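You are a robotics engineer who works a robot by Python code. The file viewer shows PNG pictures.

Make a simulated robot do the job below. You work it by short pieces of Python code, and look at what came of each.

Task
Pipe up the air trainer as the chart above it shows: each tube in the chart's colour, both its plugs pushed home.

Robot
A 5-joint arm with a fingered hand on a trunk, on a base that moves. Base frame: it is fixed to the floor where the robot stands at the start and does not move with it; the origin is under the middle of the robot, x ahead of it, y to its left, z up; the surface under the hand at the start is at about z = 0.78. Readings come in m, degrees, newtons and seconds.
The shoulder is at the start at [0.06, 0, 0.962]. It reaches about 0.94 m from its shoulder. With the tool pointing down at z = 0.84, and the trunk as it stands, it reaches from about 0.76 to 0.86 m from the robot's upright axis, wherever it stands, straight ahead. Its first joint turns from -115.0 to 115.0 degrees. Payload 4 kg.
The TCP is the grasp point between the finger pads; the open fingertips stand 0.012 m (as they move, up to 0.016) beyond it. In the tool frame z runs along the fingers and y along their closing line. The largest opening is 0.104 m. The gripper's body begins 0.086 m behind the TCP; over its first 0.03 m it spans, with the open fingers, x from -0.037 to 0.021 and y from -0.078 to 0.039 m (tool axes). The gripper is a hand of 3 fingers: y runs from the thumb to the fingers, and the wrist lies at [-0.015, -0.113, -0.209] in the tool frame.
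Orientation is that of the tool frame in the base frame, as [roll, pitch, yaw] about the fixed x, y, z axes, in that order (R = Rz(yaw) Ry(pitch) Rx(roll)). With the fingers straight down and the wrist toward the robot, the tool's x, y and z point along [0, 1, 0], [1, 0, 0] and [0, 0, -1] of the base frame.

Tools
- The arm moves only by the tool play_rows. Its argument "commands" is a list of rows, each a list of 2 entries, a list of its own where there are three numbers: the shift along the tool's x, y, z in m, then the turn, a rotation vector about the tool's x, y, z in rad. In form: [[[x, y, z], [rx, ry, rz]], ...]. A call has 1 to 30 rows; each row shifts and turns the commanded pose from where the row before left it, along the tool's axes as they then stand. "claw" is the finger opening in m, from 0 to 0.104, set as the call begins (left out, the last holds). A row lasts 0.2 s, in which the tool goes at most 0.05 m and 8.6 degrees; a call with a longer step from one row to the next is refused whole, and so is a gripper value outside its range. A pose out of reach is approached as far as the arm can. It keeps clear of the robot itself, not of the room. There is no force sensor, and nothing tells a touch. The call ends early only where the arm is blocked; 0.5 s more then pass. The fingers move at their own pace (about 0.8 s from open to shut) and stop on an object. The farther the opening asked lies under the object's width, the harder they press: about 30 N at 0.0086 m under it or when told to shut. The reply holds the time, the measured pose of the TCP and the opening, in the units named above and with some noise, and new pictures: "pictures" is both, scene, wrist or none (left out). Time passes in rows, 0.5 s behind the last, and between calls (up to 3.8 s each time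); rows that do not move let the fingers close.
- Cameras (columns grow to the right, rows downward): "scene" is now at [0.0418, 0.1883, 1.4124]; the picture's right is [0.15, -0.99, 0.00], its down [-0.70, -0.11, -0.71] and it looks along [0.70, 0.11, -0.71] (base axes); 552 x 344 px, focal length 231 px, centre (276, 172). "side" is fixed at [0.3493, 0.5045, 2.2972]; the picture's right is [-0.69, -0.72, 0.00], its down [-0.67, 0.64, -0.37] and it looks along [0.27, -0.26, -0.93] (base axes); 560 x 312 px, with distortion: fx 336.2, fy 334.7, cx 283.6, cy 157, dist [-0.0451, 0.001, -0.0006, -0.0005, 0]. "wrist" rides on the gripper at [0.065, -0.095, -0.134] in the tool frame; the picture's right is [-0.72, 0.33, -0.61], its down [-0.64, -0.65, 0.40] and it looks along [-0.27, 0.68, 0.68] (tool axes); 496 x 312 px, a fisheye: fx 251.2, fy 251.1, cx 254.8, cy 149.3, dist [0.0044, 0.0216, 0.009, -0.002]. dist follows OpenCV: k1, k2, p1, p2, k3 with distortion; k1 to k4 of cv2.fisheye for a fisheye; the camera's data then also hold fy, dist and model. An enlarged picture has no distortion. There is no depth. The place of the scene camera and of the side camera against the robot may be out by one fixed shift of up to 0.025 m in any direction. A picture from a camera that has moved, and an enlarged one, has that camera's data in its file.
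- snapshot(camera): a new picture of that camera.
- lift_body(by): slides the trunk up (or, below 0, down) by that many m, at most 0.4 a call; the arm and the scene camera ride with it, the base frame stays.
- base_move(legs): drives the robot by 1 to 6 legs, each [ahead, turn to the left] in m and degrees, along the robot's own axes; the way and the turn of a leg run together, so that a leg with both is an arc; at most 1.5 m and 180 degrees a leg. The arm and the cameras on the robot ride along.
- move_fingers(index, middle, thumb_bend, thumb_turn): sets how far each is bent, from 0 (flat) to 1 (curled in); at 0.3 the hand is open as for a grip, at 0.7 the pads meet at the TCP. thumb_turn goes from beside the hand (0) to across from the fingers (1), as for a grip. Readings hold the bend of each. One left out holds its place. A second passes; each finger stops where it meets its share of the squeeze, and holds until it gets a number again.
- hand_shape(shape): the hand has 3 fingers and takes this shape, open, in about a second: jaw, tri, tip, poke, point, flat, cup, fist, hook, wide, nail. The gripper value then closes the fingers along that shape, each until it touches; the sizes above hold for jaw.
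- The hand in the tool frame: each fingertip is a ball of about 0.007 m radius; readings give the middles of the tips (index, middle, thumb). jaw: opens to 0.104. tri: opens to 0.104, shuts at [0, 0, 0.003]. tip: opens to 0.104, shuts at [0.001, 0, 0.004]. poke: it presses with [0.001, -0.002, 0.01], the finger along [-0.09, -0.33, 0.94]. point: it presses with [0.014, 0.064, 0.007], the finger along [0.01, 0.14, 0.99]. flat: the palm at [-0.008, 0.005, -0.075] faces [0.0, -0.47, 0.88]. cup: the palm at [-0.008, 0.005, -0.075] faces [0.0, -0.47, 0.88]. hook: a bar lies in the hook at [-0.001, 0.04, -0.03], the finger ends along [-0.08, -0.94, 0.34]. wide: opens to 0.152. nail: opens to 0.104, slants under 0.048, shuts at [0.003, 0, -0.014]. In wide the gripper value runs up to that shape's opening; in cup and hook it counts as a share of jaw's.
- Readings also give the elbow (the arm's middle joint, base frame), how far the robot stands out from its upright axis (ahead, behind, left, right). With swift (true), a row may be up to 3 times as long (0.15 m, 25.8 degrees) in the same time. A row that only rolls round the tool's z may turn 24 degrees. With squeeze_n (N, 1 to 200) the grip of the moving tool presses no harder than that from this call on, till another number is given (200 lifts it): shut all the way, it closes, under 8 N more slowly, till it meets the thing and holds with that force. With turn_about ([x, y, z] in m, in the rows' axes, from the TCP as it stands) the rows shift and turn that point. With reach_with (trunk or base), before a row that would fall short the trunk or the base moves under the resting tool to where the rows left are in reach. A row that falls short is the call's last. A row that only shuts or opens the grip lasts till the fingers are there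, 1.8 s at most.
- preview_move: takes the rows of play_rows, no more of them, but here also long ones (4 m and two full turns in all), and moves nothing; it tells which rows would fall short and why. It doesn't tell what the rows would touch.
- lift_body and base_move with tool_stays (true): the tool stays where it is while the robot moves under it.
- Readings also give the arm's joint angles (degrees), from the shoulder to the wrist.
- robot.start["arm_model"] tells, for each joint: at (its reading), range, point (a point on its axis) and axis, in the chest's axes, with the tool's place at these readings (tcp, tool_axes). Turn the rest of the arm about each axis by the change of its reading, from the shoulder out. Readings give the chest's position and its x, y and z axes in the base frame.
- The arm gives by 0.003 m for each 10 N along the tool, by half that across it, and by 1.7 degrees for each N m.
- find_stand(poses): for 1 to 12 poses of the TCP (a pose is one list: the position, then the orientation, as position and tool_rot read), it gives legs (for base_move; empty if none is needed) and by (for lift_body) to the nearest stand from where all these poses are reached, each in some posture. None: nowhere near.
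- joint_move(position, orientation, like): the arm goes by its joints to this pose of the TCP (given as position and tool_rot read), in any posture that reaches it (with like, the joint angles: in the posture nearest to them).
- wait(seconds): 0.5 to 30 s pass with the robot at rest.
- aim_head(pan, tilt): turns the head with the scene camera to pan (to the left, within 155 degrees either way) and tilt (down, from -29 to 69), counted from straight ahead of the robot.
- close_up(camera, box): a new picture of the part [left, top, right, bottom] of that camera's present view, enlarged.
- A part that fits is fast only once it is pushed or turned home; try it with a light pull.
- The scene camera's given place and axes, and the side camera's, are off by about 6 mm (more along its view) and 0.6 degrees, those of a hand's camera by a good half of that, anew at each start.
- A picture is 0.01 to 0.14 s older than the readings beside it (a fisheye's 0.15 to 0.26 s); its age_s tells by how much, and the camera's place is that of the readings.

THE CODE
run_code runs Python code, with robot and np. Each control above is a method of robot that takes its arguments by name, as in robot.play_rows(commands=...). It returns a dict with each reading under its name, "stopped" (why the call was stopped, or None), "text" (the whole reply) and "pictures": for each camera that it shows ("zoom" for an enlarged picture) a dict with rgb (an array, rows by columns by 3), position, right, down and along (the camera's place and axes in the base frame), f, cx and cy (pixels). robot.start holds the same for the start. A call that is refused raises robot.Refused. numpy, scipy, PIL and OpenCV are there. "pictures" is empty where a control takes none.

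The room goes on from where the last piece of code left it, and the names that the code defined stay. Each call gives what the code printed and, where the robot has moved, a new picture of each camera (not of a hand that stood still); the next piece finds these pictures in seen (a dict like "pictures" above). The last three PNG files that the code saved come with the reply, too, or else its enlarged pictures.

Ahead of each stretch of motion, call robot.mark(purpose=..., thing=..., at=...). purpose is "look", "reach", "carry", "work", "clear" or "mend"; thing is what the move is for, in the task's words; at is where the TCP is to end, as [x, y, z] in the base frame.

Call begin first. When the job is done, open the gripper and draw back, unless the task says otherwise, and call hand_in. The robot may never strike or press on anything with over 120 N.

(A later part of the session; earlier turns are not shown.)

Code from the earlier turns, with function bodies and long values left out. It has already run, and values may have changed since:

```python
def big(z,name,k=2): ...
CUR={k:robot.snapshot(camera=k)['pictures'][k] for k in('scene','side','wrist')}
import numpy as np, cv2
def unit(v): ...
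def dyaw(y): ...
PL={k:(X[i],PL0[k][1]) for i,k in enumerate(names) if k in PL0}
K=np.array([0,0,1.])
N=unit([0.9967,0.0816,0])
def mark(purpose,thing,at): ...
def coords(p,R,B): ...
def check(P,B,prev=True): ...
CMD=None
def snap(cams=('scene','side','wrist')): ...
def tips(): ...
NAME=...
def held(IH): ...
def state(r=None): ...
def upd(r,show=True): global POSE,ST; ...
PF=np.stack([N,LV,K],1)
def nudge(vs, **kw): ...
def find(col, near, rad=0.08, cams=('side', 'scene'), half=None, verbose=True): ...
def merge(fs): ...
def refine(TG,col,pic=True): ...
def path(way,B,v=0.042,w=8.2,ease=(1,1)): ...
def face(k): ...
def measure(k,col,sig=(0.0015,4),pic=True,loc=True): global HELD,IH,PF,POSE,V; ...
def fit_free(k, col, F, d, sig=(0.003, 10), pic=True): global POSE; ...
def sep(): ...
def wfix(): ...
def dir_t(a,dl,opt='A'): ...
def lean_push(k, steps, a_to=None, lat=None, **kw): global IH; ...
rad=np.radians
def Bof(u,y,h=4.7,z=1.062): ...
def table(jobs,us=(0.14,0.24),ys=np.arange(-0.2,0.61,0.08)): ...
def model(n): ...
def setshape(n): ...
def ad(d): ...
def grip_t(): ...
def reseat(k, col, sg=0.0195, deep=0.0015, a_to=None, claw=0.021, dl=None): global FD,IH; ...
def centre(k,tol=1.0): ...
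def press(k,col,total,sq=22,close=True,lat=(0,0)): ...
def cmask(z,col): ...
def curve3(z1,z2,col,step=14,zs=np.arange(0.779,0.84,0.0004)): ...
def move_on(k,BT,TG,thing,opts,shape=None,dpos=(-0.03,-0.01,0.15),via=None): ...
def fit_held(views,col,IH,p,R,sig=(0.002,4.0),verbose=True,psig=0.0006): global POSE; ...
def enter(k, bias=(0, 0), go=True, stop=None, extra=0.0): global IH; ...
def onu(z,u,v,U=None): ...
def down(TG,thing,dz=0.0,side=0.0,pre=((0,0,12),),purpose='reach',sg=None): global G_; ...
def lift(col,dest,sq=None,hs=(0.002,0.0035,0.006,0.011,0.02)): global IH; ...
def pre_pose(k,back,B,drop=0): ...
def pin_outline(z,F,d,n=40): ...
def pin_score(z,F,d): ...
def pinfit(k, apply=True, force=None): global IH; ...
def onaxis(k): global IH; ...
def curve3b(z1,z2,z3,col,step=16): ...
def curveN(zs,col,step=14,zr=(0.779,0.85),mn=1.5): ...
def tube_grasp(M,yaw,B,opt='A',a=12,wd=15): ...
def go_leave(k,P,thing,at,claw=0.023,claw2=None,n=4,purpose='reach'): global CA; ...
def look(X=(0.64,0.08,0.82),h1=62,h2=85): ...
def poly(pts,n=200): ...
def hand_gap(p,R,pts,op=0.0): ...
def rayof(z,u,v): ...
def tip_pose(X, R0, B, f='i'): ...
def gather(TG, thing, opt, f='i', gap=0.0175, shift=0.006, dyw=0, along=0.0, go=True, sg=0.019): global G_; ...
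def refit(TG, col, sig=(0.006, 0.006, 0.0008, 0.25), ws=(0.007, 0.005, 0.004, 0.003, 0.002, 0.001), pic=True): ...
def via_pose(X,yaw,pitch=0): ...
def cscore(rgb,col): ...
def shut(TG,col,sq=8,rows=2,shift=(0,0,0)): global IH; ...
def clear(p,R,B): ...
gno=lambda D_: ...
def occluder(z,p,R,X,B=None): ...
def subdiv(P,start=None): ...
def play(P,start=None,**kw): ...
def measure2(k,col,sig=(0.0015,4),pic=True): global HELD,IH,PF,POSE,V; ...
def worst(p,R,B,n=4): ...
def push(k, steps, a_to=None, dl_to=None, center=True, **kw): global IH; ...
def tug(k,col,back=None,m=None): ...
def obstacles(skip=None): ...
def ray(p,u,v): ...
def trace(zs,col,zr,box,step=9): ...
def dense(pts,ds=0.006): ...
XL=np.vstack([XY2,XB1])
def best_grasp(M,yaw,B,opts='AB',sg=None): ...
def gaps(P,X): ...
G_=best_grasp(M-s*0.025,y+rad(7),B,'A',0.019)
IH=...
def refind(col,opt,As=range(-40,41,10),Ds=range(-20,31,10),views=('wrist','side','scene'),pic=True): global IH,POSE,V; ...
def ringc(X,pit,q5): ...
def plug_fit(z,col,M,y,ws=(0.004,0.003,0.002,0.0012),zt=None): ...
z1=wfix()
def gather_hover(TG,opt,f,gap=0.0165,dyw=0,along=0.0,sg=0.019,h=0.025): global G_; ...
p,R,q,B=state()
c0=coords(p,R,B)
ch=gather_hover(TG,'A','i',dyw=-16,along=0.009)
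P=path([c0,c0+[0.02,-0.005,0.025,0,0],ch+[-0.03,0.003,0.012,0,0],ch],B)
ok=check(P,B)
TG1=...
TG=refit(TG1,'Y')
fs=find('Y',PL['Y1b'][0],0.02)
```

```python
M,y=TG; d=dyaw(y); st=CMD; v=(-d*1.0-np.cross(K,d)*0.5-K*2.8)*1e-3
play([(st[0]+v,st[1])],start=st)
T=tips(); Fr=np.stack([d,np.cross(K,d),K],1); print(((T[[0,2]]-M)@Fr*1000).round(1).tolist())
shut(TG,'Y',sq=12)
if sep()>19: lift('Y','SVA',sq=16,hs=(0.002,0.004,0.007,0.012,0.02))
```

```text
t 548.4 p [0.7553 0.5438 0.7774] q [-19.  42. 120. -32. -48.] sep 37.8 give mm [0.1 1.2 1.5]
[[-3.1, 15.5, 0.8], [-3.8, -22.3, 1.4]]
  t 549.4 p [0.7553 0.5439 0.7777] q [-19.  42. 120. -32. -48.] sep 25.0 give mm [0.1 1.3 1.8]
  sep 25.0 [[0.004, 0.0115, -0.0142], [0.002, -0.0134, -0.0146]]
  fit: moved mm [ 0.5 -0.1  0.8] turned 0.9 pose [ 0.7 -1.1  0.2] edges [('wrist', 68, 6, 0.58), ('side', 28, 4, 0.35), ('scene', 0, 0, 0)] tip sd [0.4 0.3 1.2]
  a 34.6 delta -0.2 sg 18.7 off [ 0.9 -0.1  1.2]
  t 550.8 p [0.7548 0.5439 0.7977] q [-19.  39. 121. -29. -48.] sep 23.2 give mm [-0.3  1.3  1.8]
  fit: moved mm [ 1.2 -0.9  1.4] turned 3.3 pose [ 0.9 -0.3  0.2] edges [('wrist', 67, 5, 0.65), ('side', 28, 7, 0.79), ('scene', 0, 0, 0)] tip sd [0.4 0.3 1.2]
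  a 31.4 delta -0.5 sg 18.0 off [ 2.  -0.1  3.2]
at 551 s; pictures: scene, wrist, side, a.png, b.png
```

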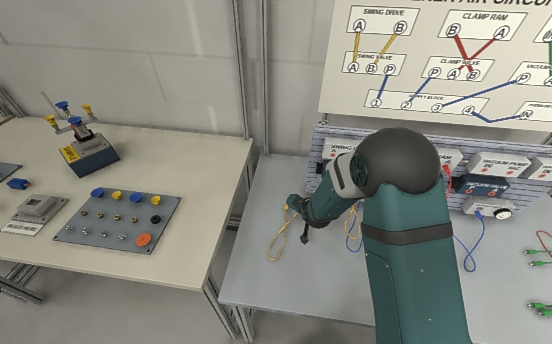

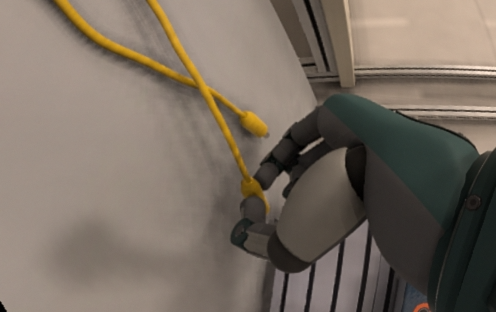

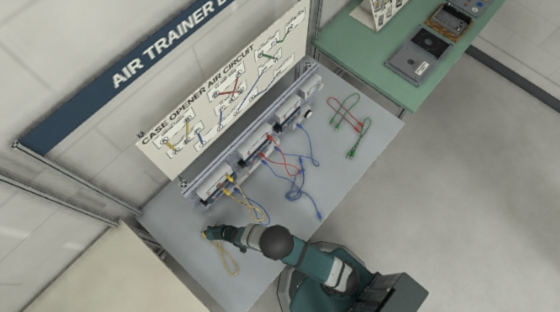

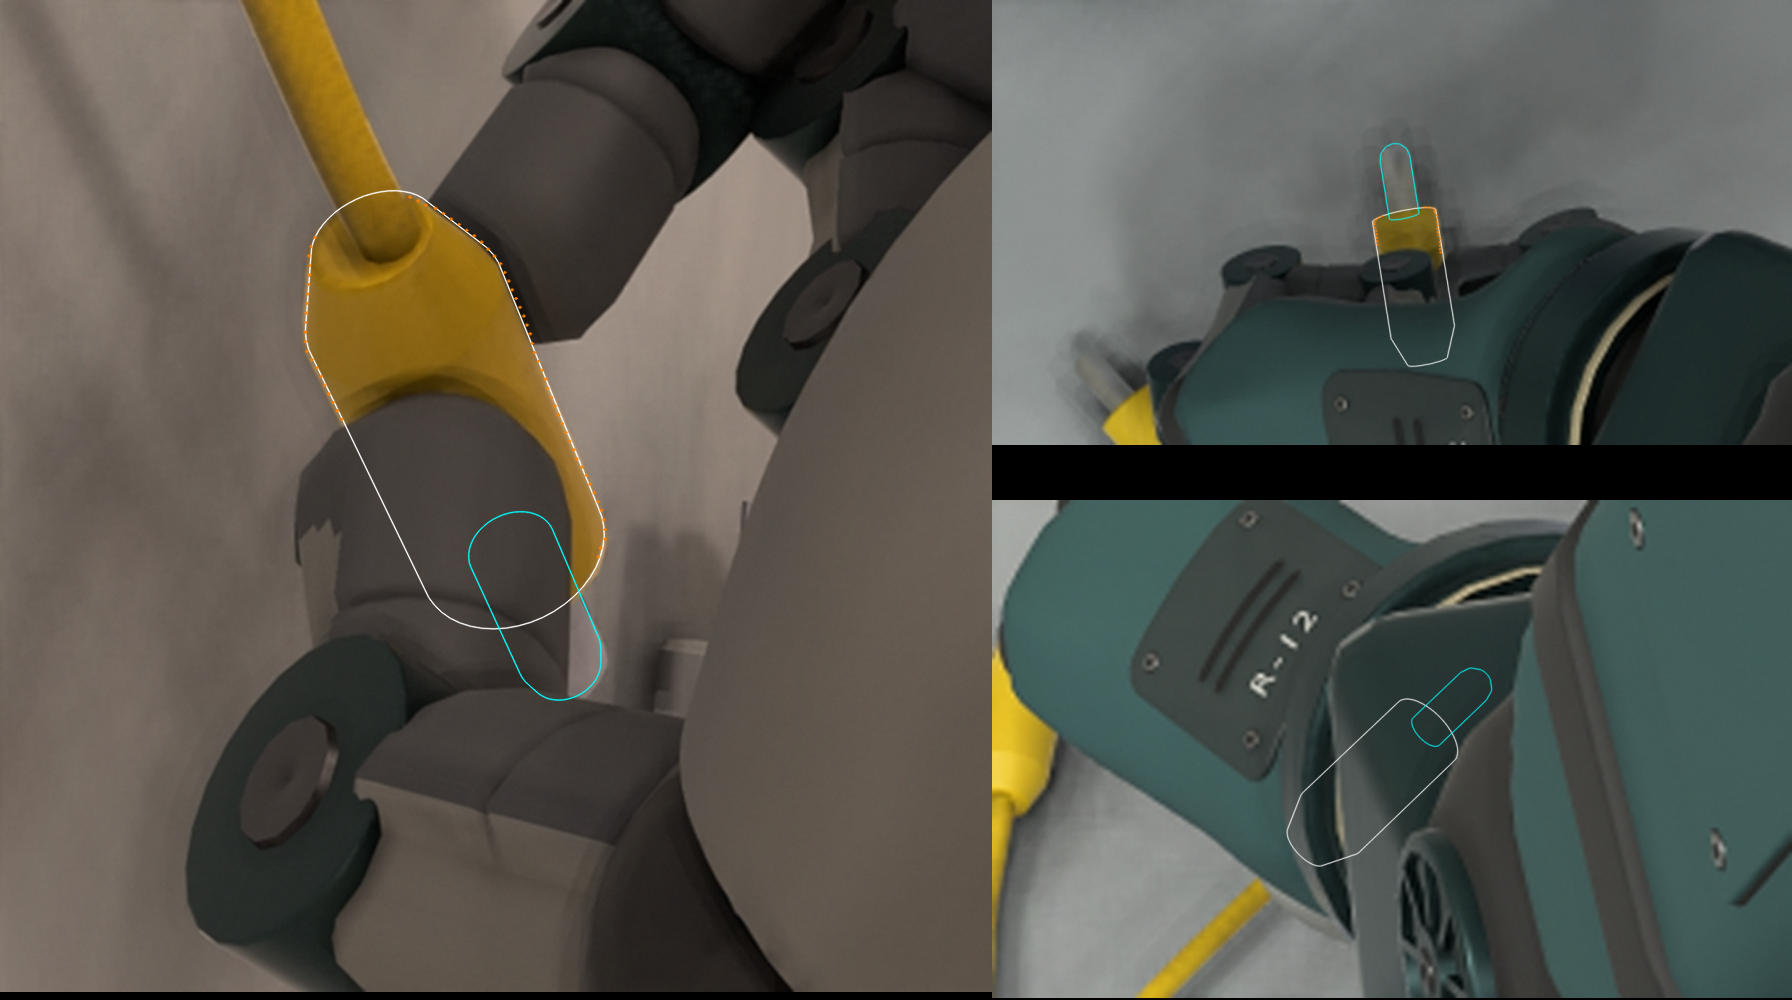

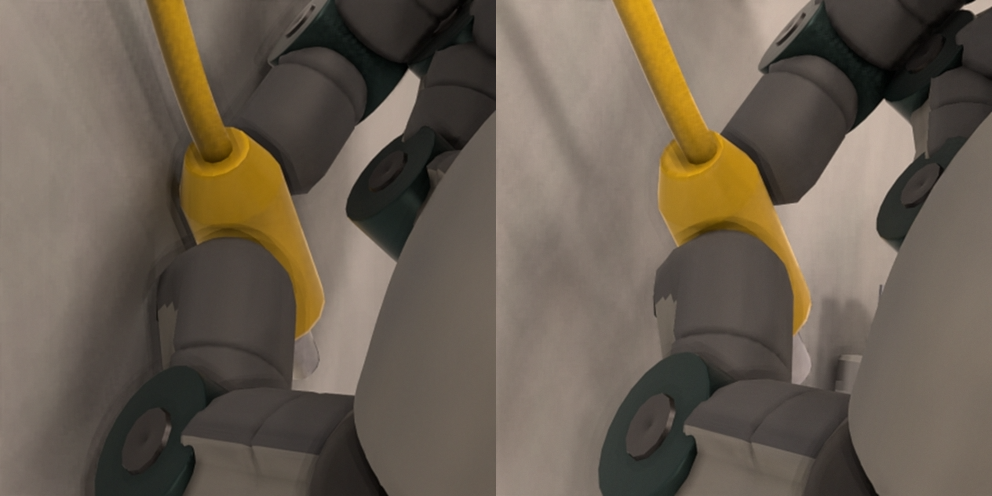

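```python
p,R,q,B=state()
way=[coords(p,R,B),via_pose([0.745,0.515,0.875],-15,5),pre_pose('SVA',0.026,B,4)]
P=path(way,B); ok=check(P,B); print(gaps(P,XL))
if ok:
    play(P,start=CMD); wfix(); measure('SVA','Y',sig=(0.002,7))
```

```text
rows 8 min table 0.032 panel 0.026 far 0.000 qmin [-19.  24. 106. -25. -95.] qmax [-12.  37. 121.  27. -51.]
every row is in reach
[83, 90, 86, 70, 51, 36, 29, 28]
  t 553.0 p [0.773  0.4615 0.9257] q [-12.  25. 106.  28. -95.] sep 22.7 give mm [-1.8  0.7 -1. ]
  localize [('SDA', 0.7), ('S2', 2.0)] shift mm [ 0.2 -0.9  1.7] deg [ 0.02  0.   -0.01] res [ 0.   0.1 -0.1 -0. ]
  fit: moved mm [ 0.5 -0.1  0.4] turned 5.2 pose [ 0. -0.  0.] edges [('wrist', 70, 4, 0.51), ('side', 0, 0, 0), ('scene', 48, 4, 0.52)] tip sd [0.6 0.2 0.6]
  a 26.3 delta -1.1 sg 18.0 off [ 1.7 -0.2  3.5]
  tip off [-12.8  -0.6   1. ] face off [-27.8  -0.6   0.7] dir deg [0.1 0.9]
at 553 s; pictures: scene, wrist, side, a.png
```

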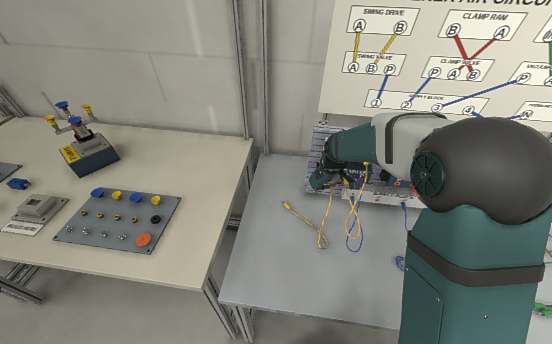

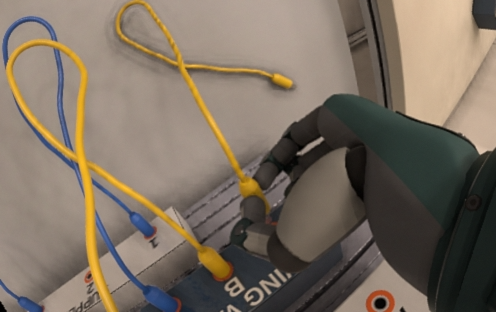

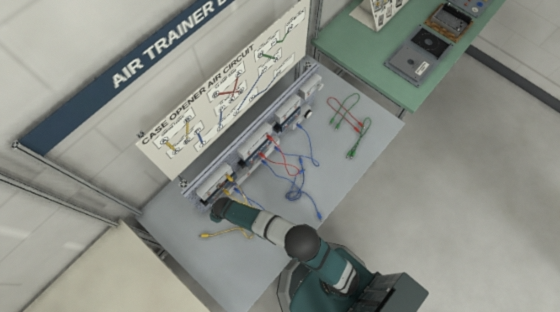

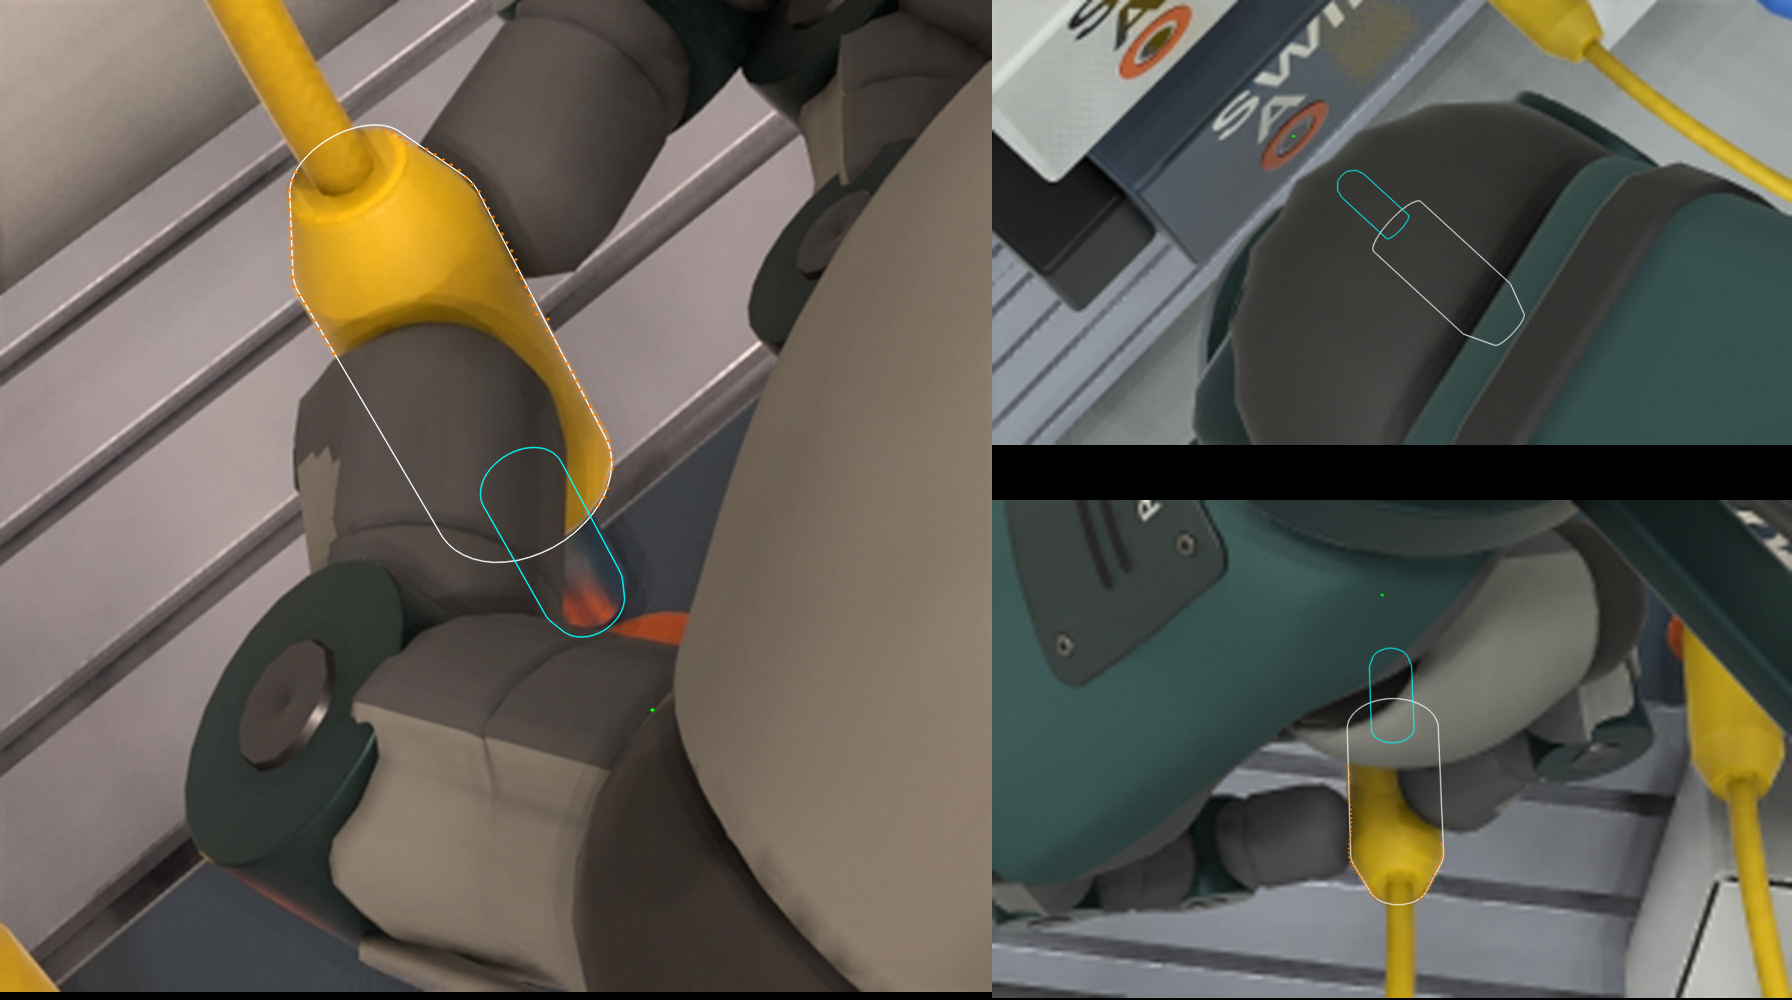

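```python
enter('SVA')
wfix(); measure('SVA','Y',sig=(0.0015,4))
```

```text
rows 5 min table 0.131 panel 0.012 far 0.000 qmin [-12.  26. 101.  30. -95.] qmax [-12.  28. 104.  31. -95.]
every row is in reach
  t 554.7 p [0.7919 0.4635 0.9259] q [-12.  28. 102.  30. -95.] sep 22.7 give mm [ 0.8  0.8 -1. ]
  localize [('SDA', 0.7), ('SVA', 2.0), ('S2', 0.7)] shift mm [ 0.  -0.7  1.4] deg [ 0.05  0.03 -0.02] res [-0.1  0.2  0.4 -0.6 -0.1  0. ]
  fit: moved mm [ 1.3  0.1 -0.2] turned 0.7 pose [-0.  -0.1 -0. ] edges [('wrist', 69, 5, 0.57), ('side', 0, 0, 0), ('scene', 56, 3, 0.78)] tip sd [0.5 0.2 0.6]
  a 25.7 delta -1.6 sg 16.6 off [ 1.9 -0.1  3.8]
  tip off [ 4.7 -0.2  0.7] face off [-10.3  -0.2   0.3] dir deg [-0.1  1.2]
at 555 s; pictures: scene, wrist, side, a.png
```

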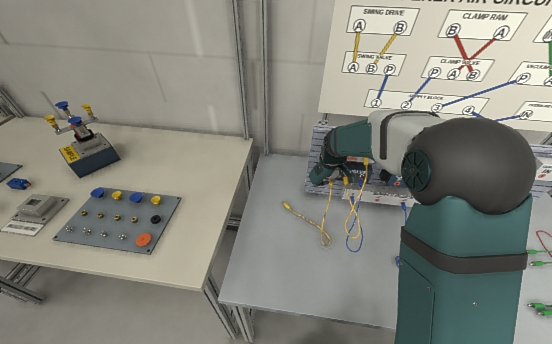

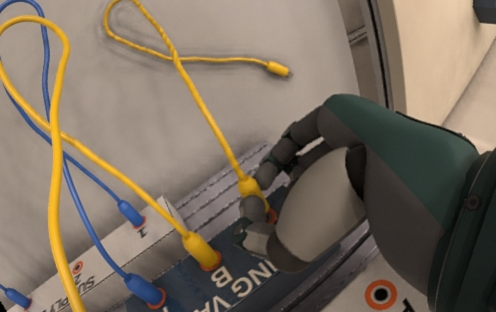

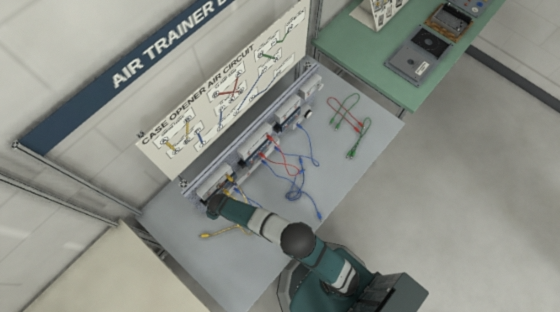

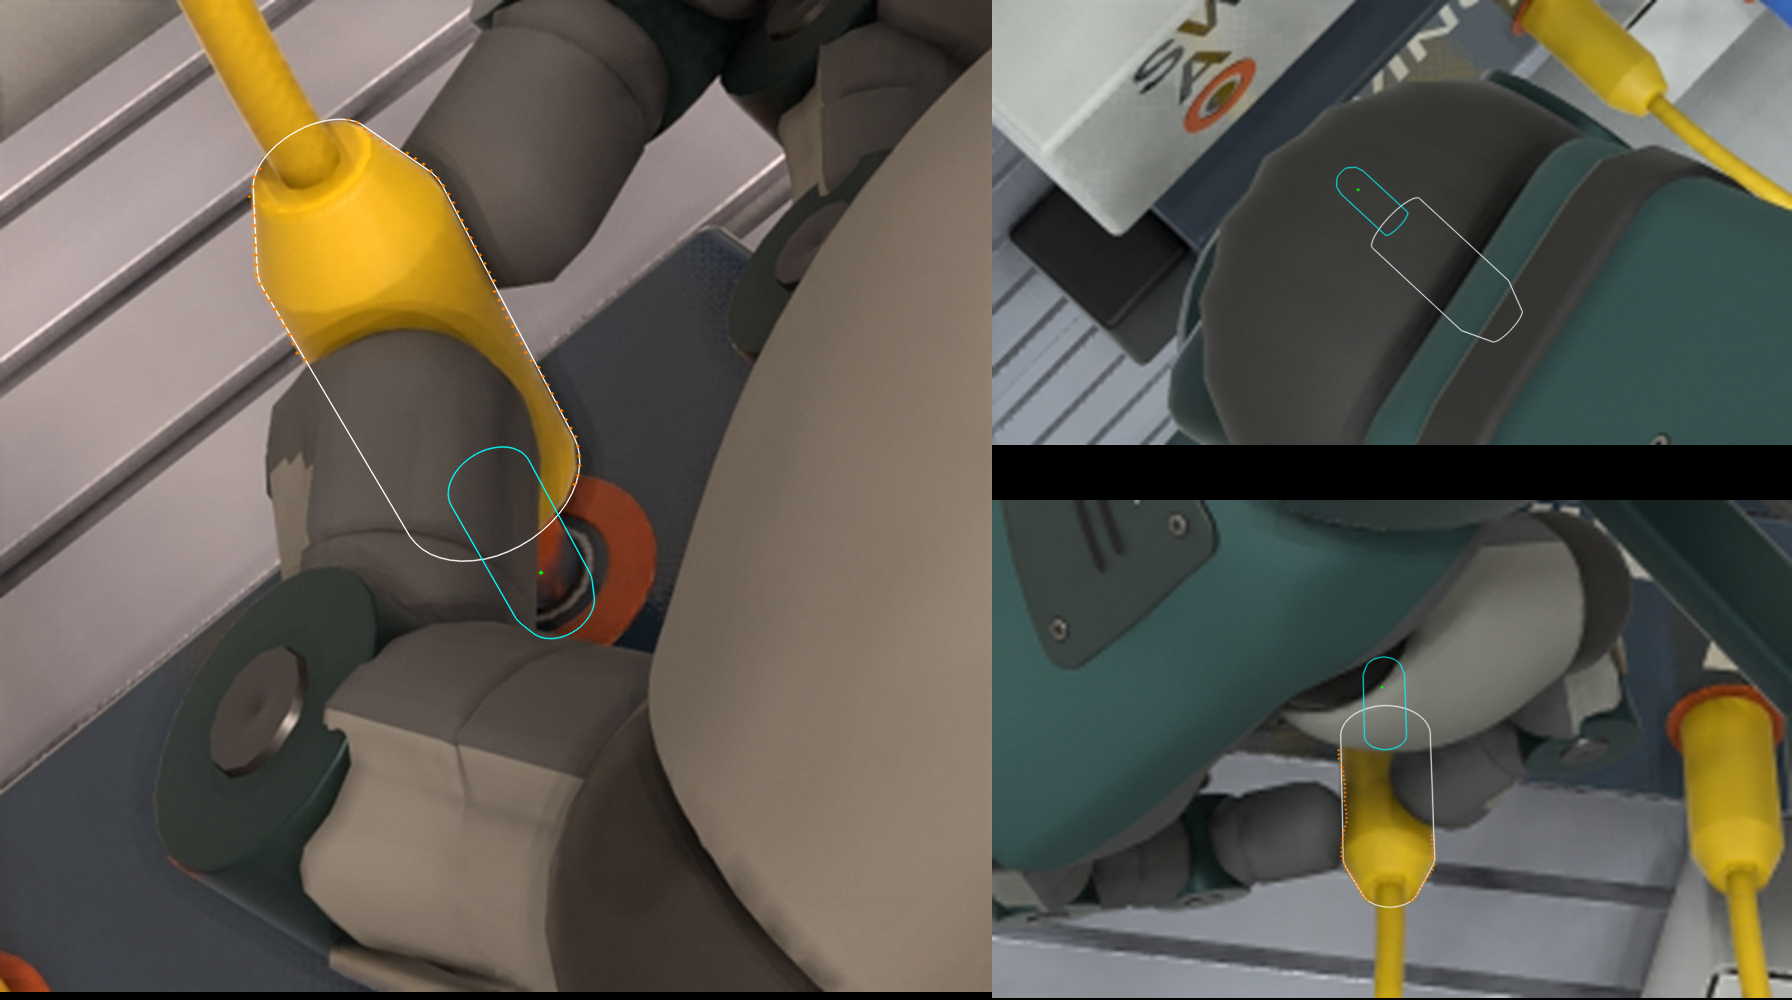

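```python
push('SVA',[2.6,2.6,2.6],a_to=33,center=False)
wfix(); measure('SVA','Y',sig=(0.0015,3)); p,R,q,B=state(); worst(p-N*face('SVA')[0]*1e-3,R,B,2)
```

```text
t 556.0 p [0.7979 0.4646 0.9277] q [ -12.   26.  105.   23. -100.] sep 22.5 give mm [-1.6  0.8 -0. ]
  localize [('SDA', 0.7)] shift mm [ 0.4 -1.5  1.3] deg [ 0.03  0.01 -0.  ] res [-0.   0.1]
  fit: moved mm [ 5.8 -0.1  0.6] turned 7.6 pose [0.3 0.  0.2] edges [('wrist', 69, 0, 0.58), ('side', 0, 0, 0), ('scene', 59, 3, 0.6)] tip sd [0.5 0.2 0.9]
  a 25.5 delta 0.1 sg 11.2 off [ 3.2 -0.1  6.7]
  tip off [ 5.9 -0.1  1.3] face off [-8.9 -1.6 -0.1] dir deg [5.6 5.3]
9 tool [-0.013  0.033 -0.031] r 0.0095 world [0.797 0.509 0.936] panel -0.0007 obst 0.0768 [0.806 0.416 0.934]
8 tool [-0.01   0.004 -0.031] r 0.009 world [0.797 0.485 0.952] panel 0.0017 obst 0.0554 [0.806 0.416 0.934]
at 556 s; pictures: scene, wrist, side, a.png
```

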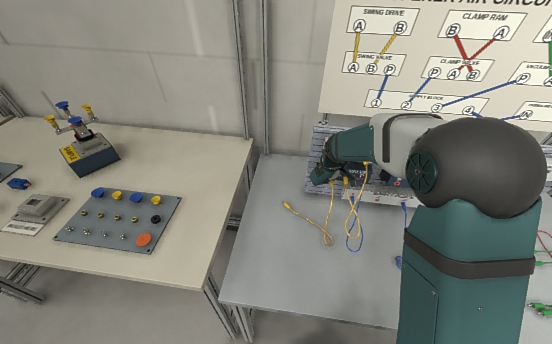

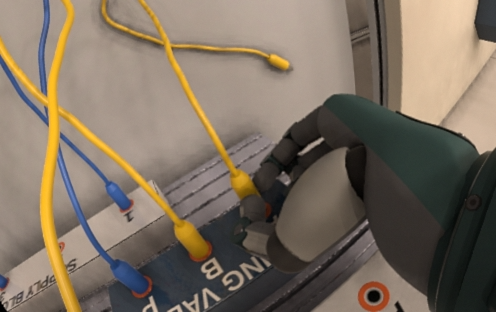

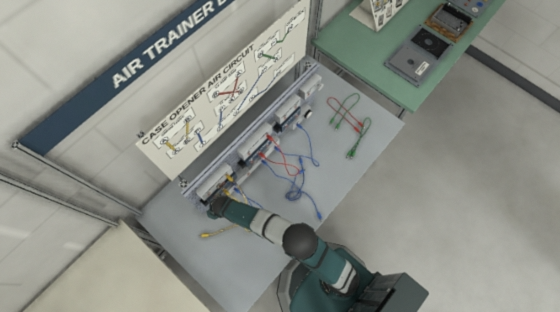

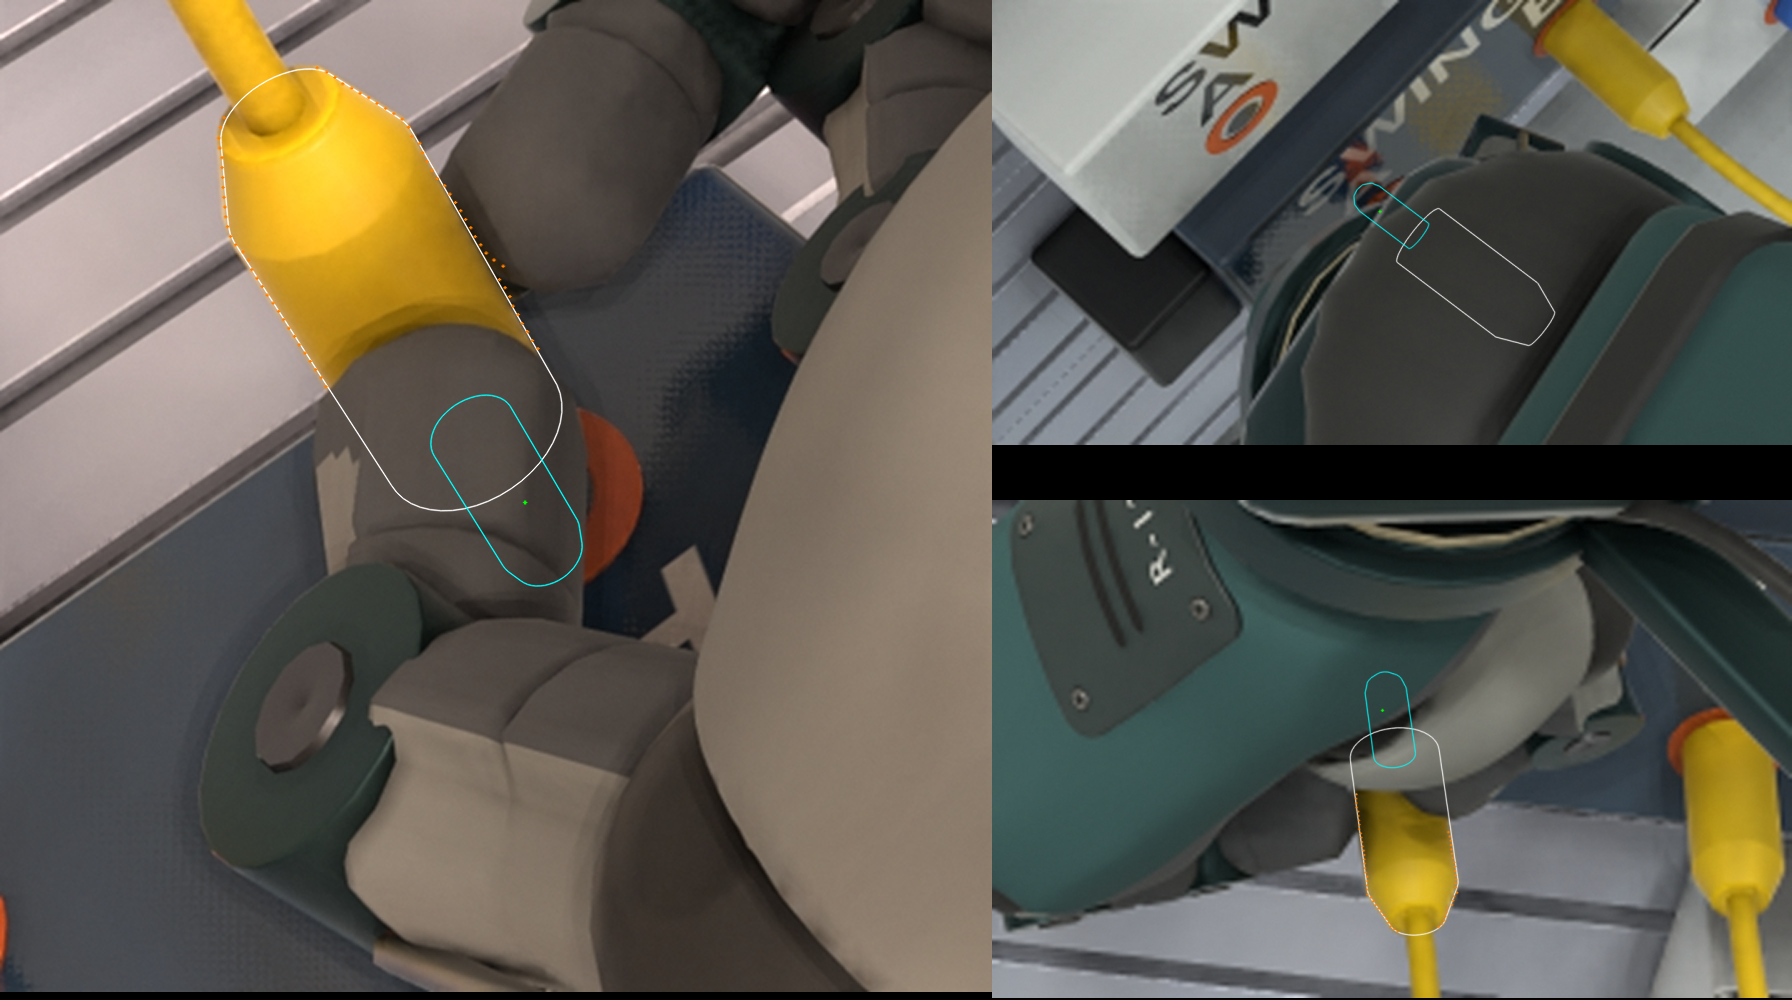

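```python
F0,d0=held(IH)
mark('mend','plug in socket '+NAME['SVA'],state()[0]-N*0.007)
reseat('SVA','Y',sg=0.0195,deep=0.0025,a_to=32,claw=0.02,dl=0)
F,d=fit_free('SVA','Y',F0,d0); T=tips(); mid=(T[0]+T[2])/2; c=F+d*((mid-F)@d); print('sg',((F-c)@d*1000).round(1),'plug-mid in tool',(state()[1].T@(c-mid)*1000).round(1),sep())
```

```text
shift [-8.2 -4.5 -4.9]
  t 557.8 p [0.7933 0.4599 0.9225] q [-12.  26. 106.  22. -98.] sep 35.3 give mm [ 1.6  1.1 -0.2]
  localize [] shift mm [0. 0. 0.] deg [0. 0. 0.] res []
  face now rel. to grip model [-7.4  1.1 -0.2] should be -8.9
  localize [] shift mm [0. 0. 0.] deg [0. 0. 0.] res []
  free plug: face off [-7.  -1.8 -1.9] dir deg [3.  4.8] edges [41, 0, 41]
sg 19.2 plug-mid in tool [ 1.1 -2.1  2.2] 35.34784293277313
at 558 s; pictures: scene, wrist, side, a.png
```

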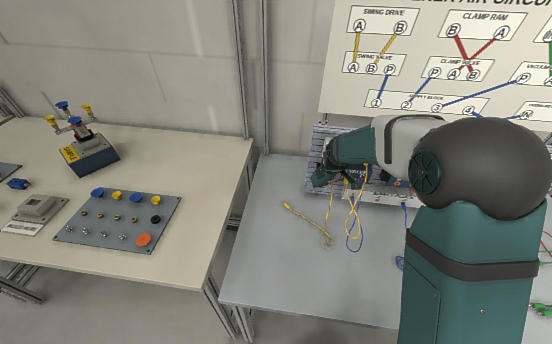

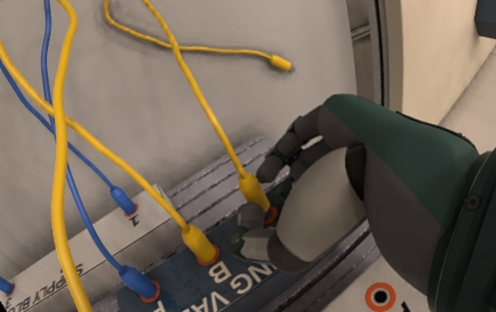

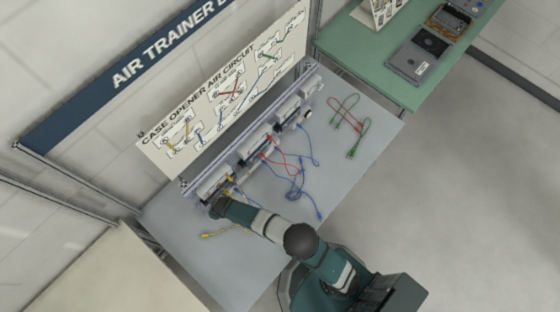

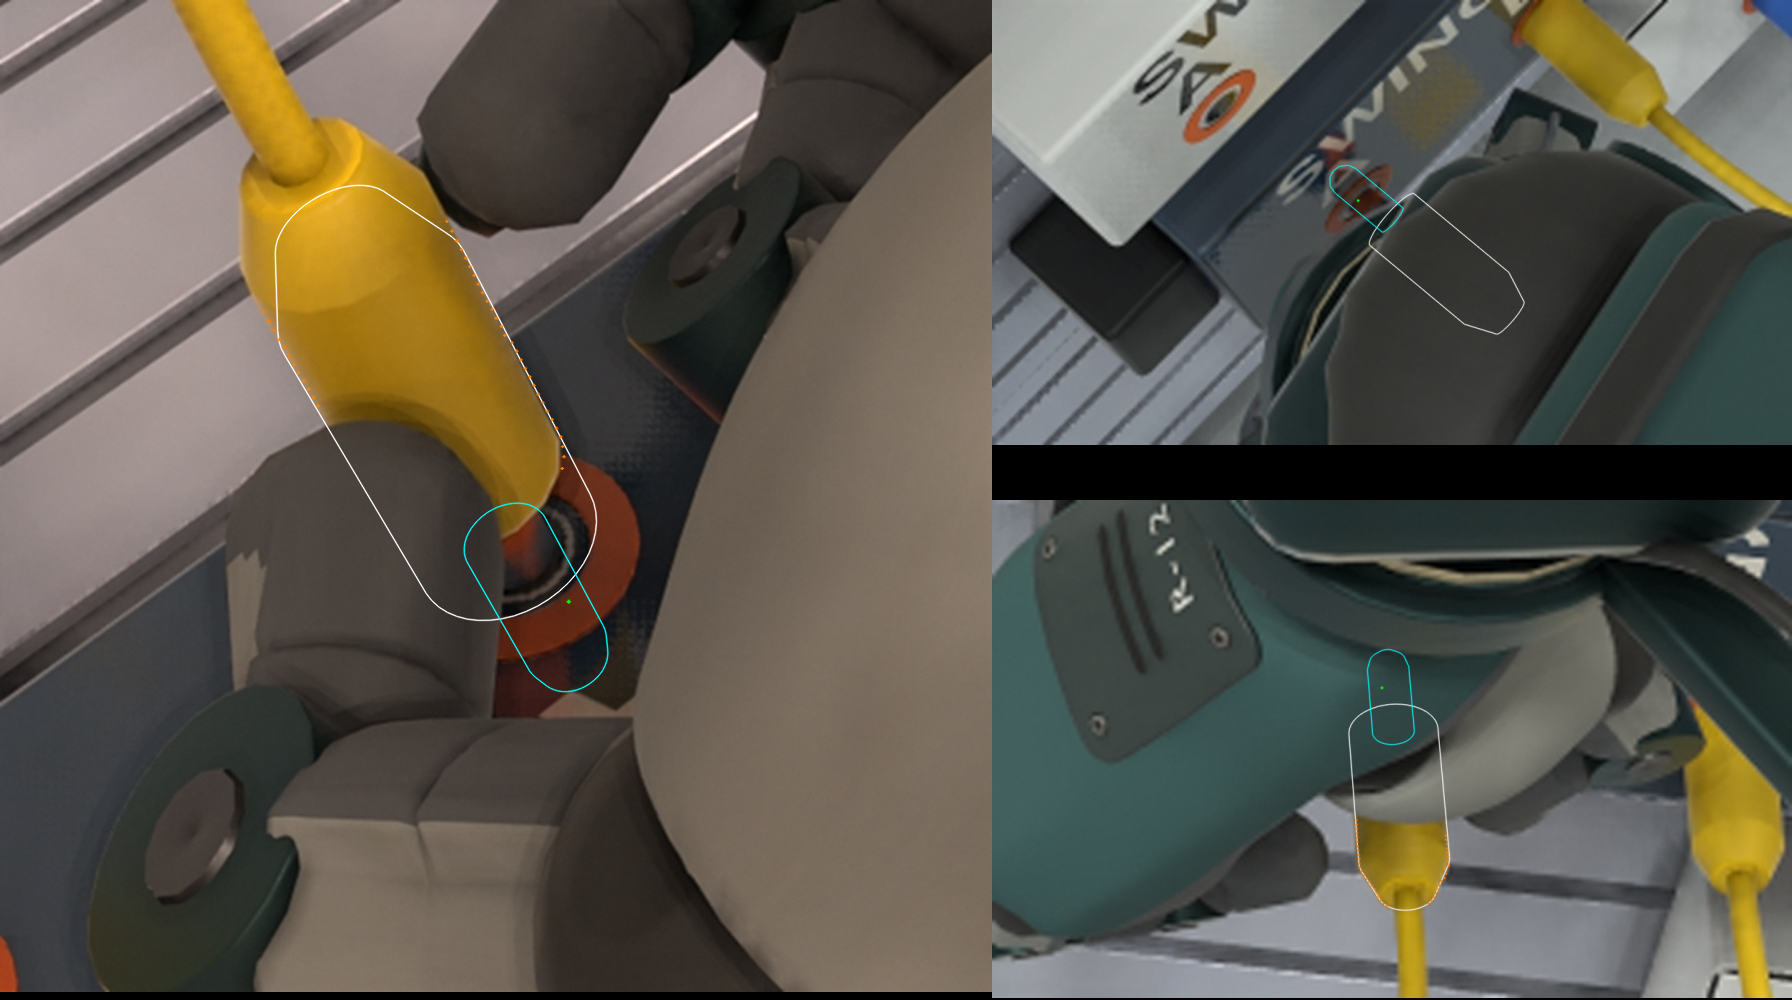

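```python
r=upd(robot.wait(seconds=0.5))
F,d=fit_free('SVA','Y',F0,d0); T=tips(); mid=(T[0]+T[2])/2; c=F+d*((mid-F)@d); print('sg',((F-c)@d*1000).round(1),'plug-mid in tool',(state()[1].T@(c-mid)*1000).round(1),sep())
```

```text
t 558.3 stop None p [0.7924 0.4595 0.9231] w 0.0209 q [-11.8  25.8 106.6  21.9 -98.2] tips [0.0031, 0.0171, -0.0137] [0.0018, -0.0182, -0.015] bend [0.72, 0.93, 0.5, 1.0]
  localize [('SDA', 0.7)] shift mm [ 0.4 -1.   1.4] deg [ 0.03  0.01 -0.01] res [-0.   0.1]
  free plug: face off [-9.2 -1.  -1. ] dir deg [4.2 2.7] edges [81, 0, 42]
sg 17.7 plug-mid in tool [ 0.7 -0.4  1.4] 35.34784293277313
at 558 s; pictures: scene, wrist, side, a.png
```

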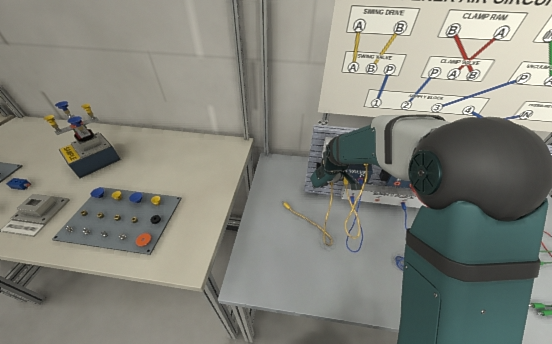

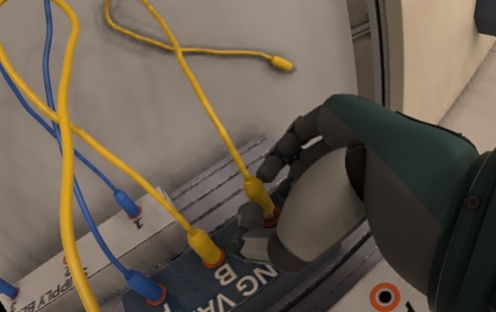

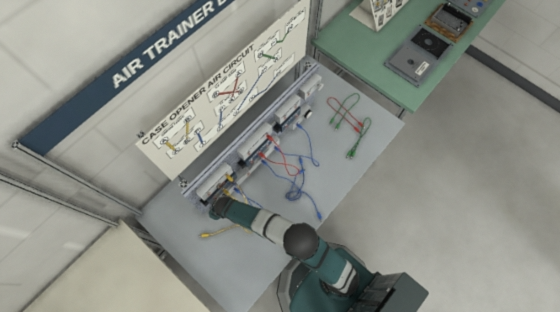

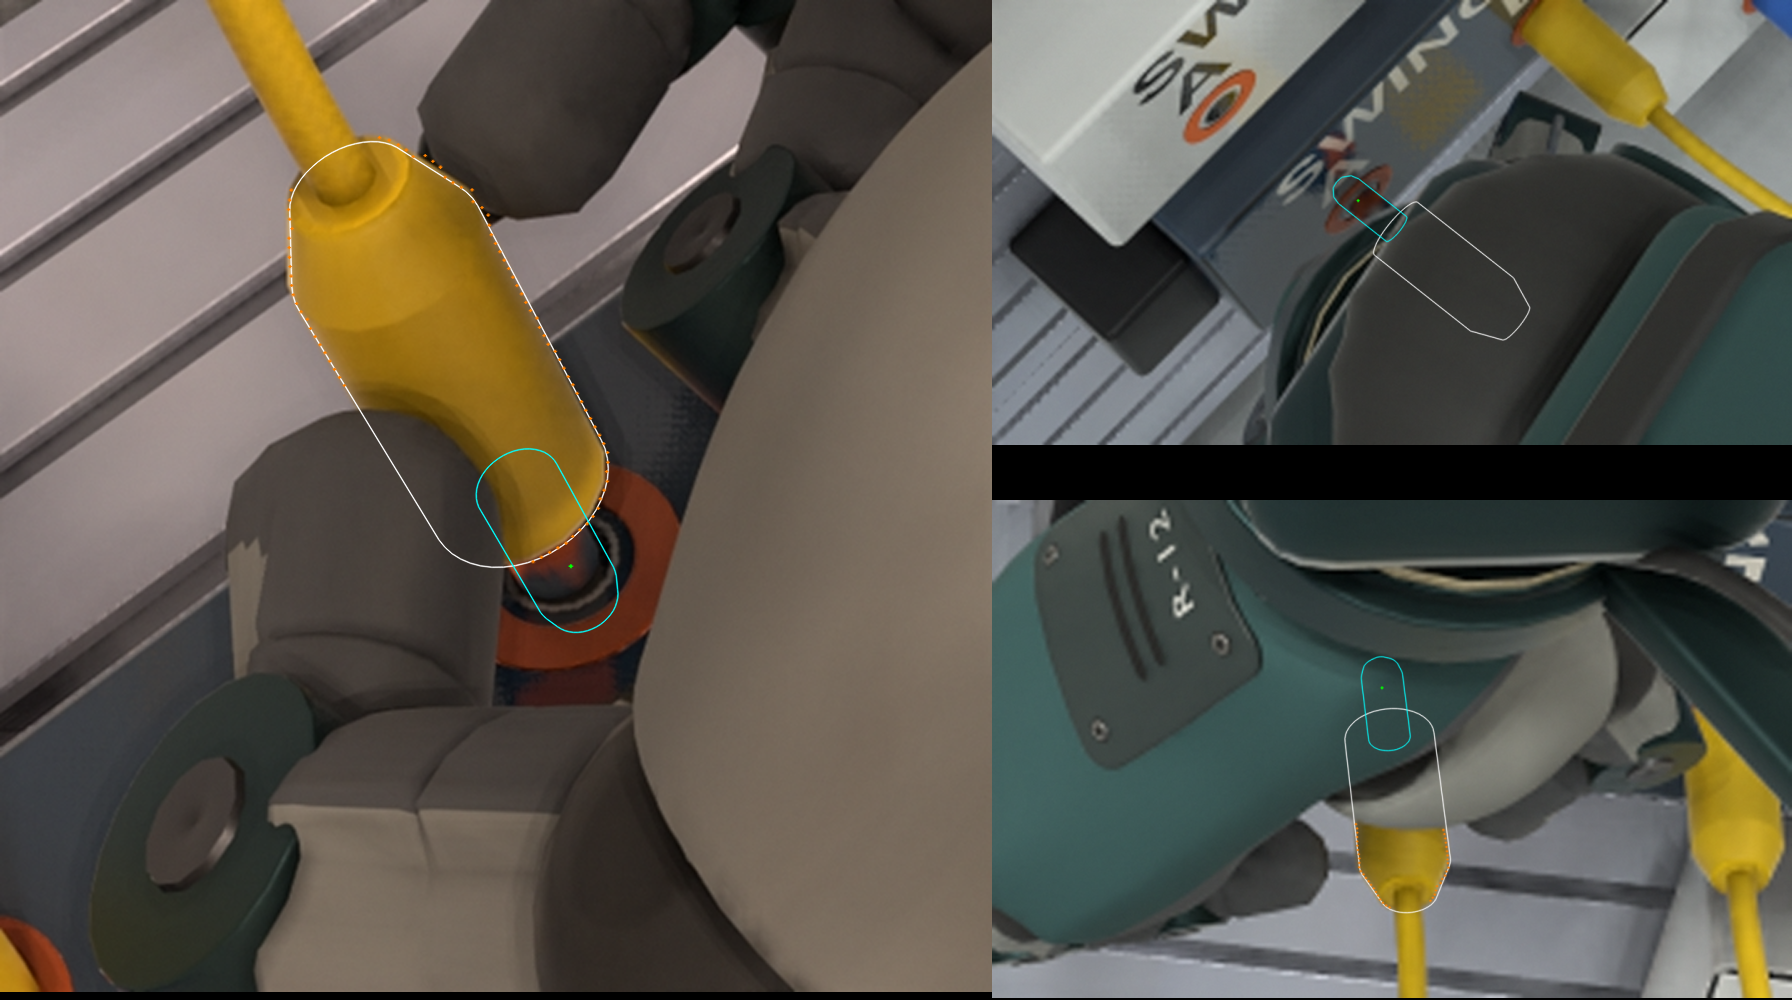

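```python
p,R,q,B=state(); v=R@unit(np.array([0.53,0,0.85]))*1.9-N*1.4; IH=(R.T@(F-p-v*1e-3),R.T@d)
nudge([list(v@PF)])
upd(robot.play_rows(commands=[[[0,0,0],[0,0,0]]],claw=0.0,squeeze_n=24,pictures='none'),show=False); print(sep())
mark('work','plug into socket '+NAME['SVA'],p+N*0.01)
nudge([[1.0,1.4,1.2],[2.5,0.8,0.6],[3,0,0],[3,0,0]])
wfix(); measure('SVA','Y',sig=(0.002,4))
```

```text
t 559.0 p [0.7921 0.4588 0.921 ] q [-12.  26. 107.  22. -98.] sep 35.3 give mm [ 1.7  1.2 -0.2]
20.43452960065389
  t 562.0 p [0.7968 0.4598 0.9226] q [-12.  27. 105.  23. -98.] sep 20.5 give mm [-3.1 -0.4 -0.4]
  localize [('SDA', 0.7)] shift mm [ 0.3 -0.7  1. ] deg [ 0.02  0.01 -0.  ] res [-0.   0.1]
  fit: moved mm [ 0.   0.8 -2.2] turned 6.8 pose [-0.1  0.  -0.1] edges [('wrist', 74, 1, 0.48), ('side', 0, 0, 0), ('scene', 31, 8, 0.26)] tip sd [0.5 0.3 0.5]
  a 33.0 delta -2.1 sg 18.7 off [-0.9  0.5 -1.4]
  tip off [10.3 -0.3 -0. ] face off [-4.7  0.2 -0.1] dir deg [-2.1  0.3]
at 562 s; pictures: scene, wrist, side, a.png
```

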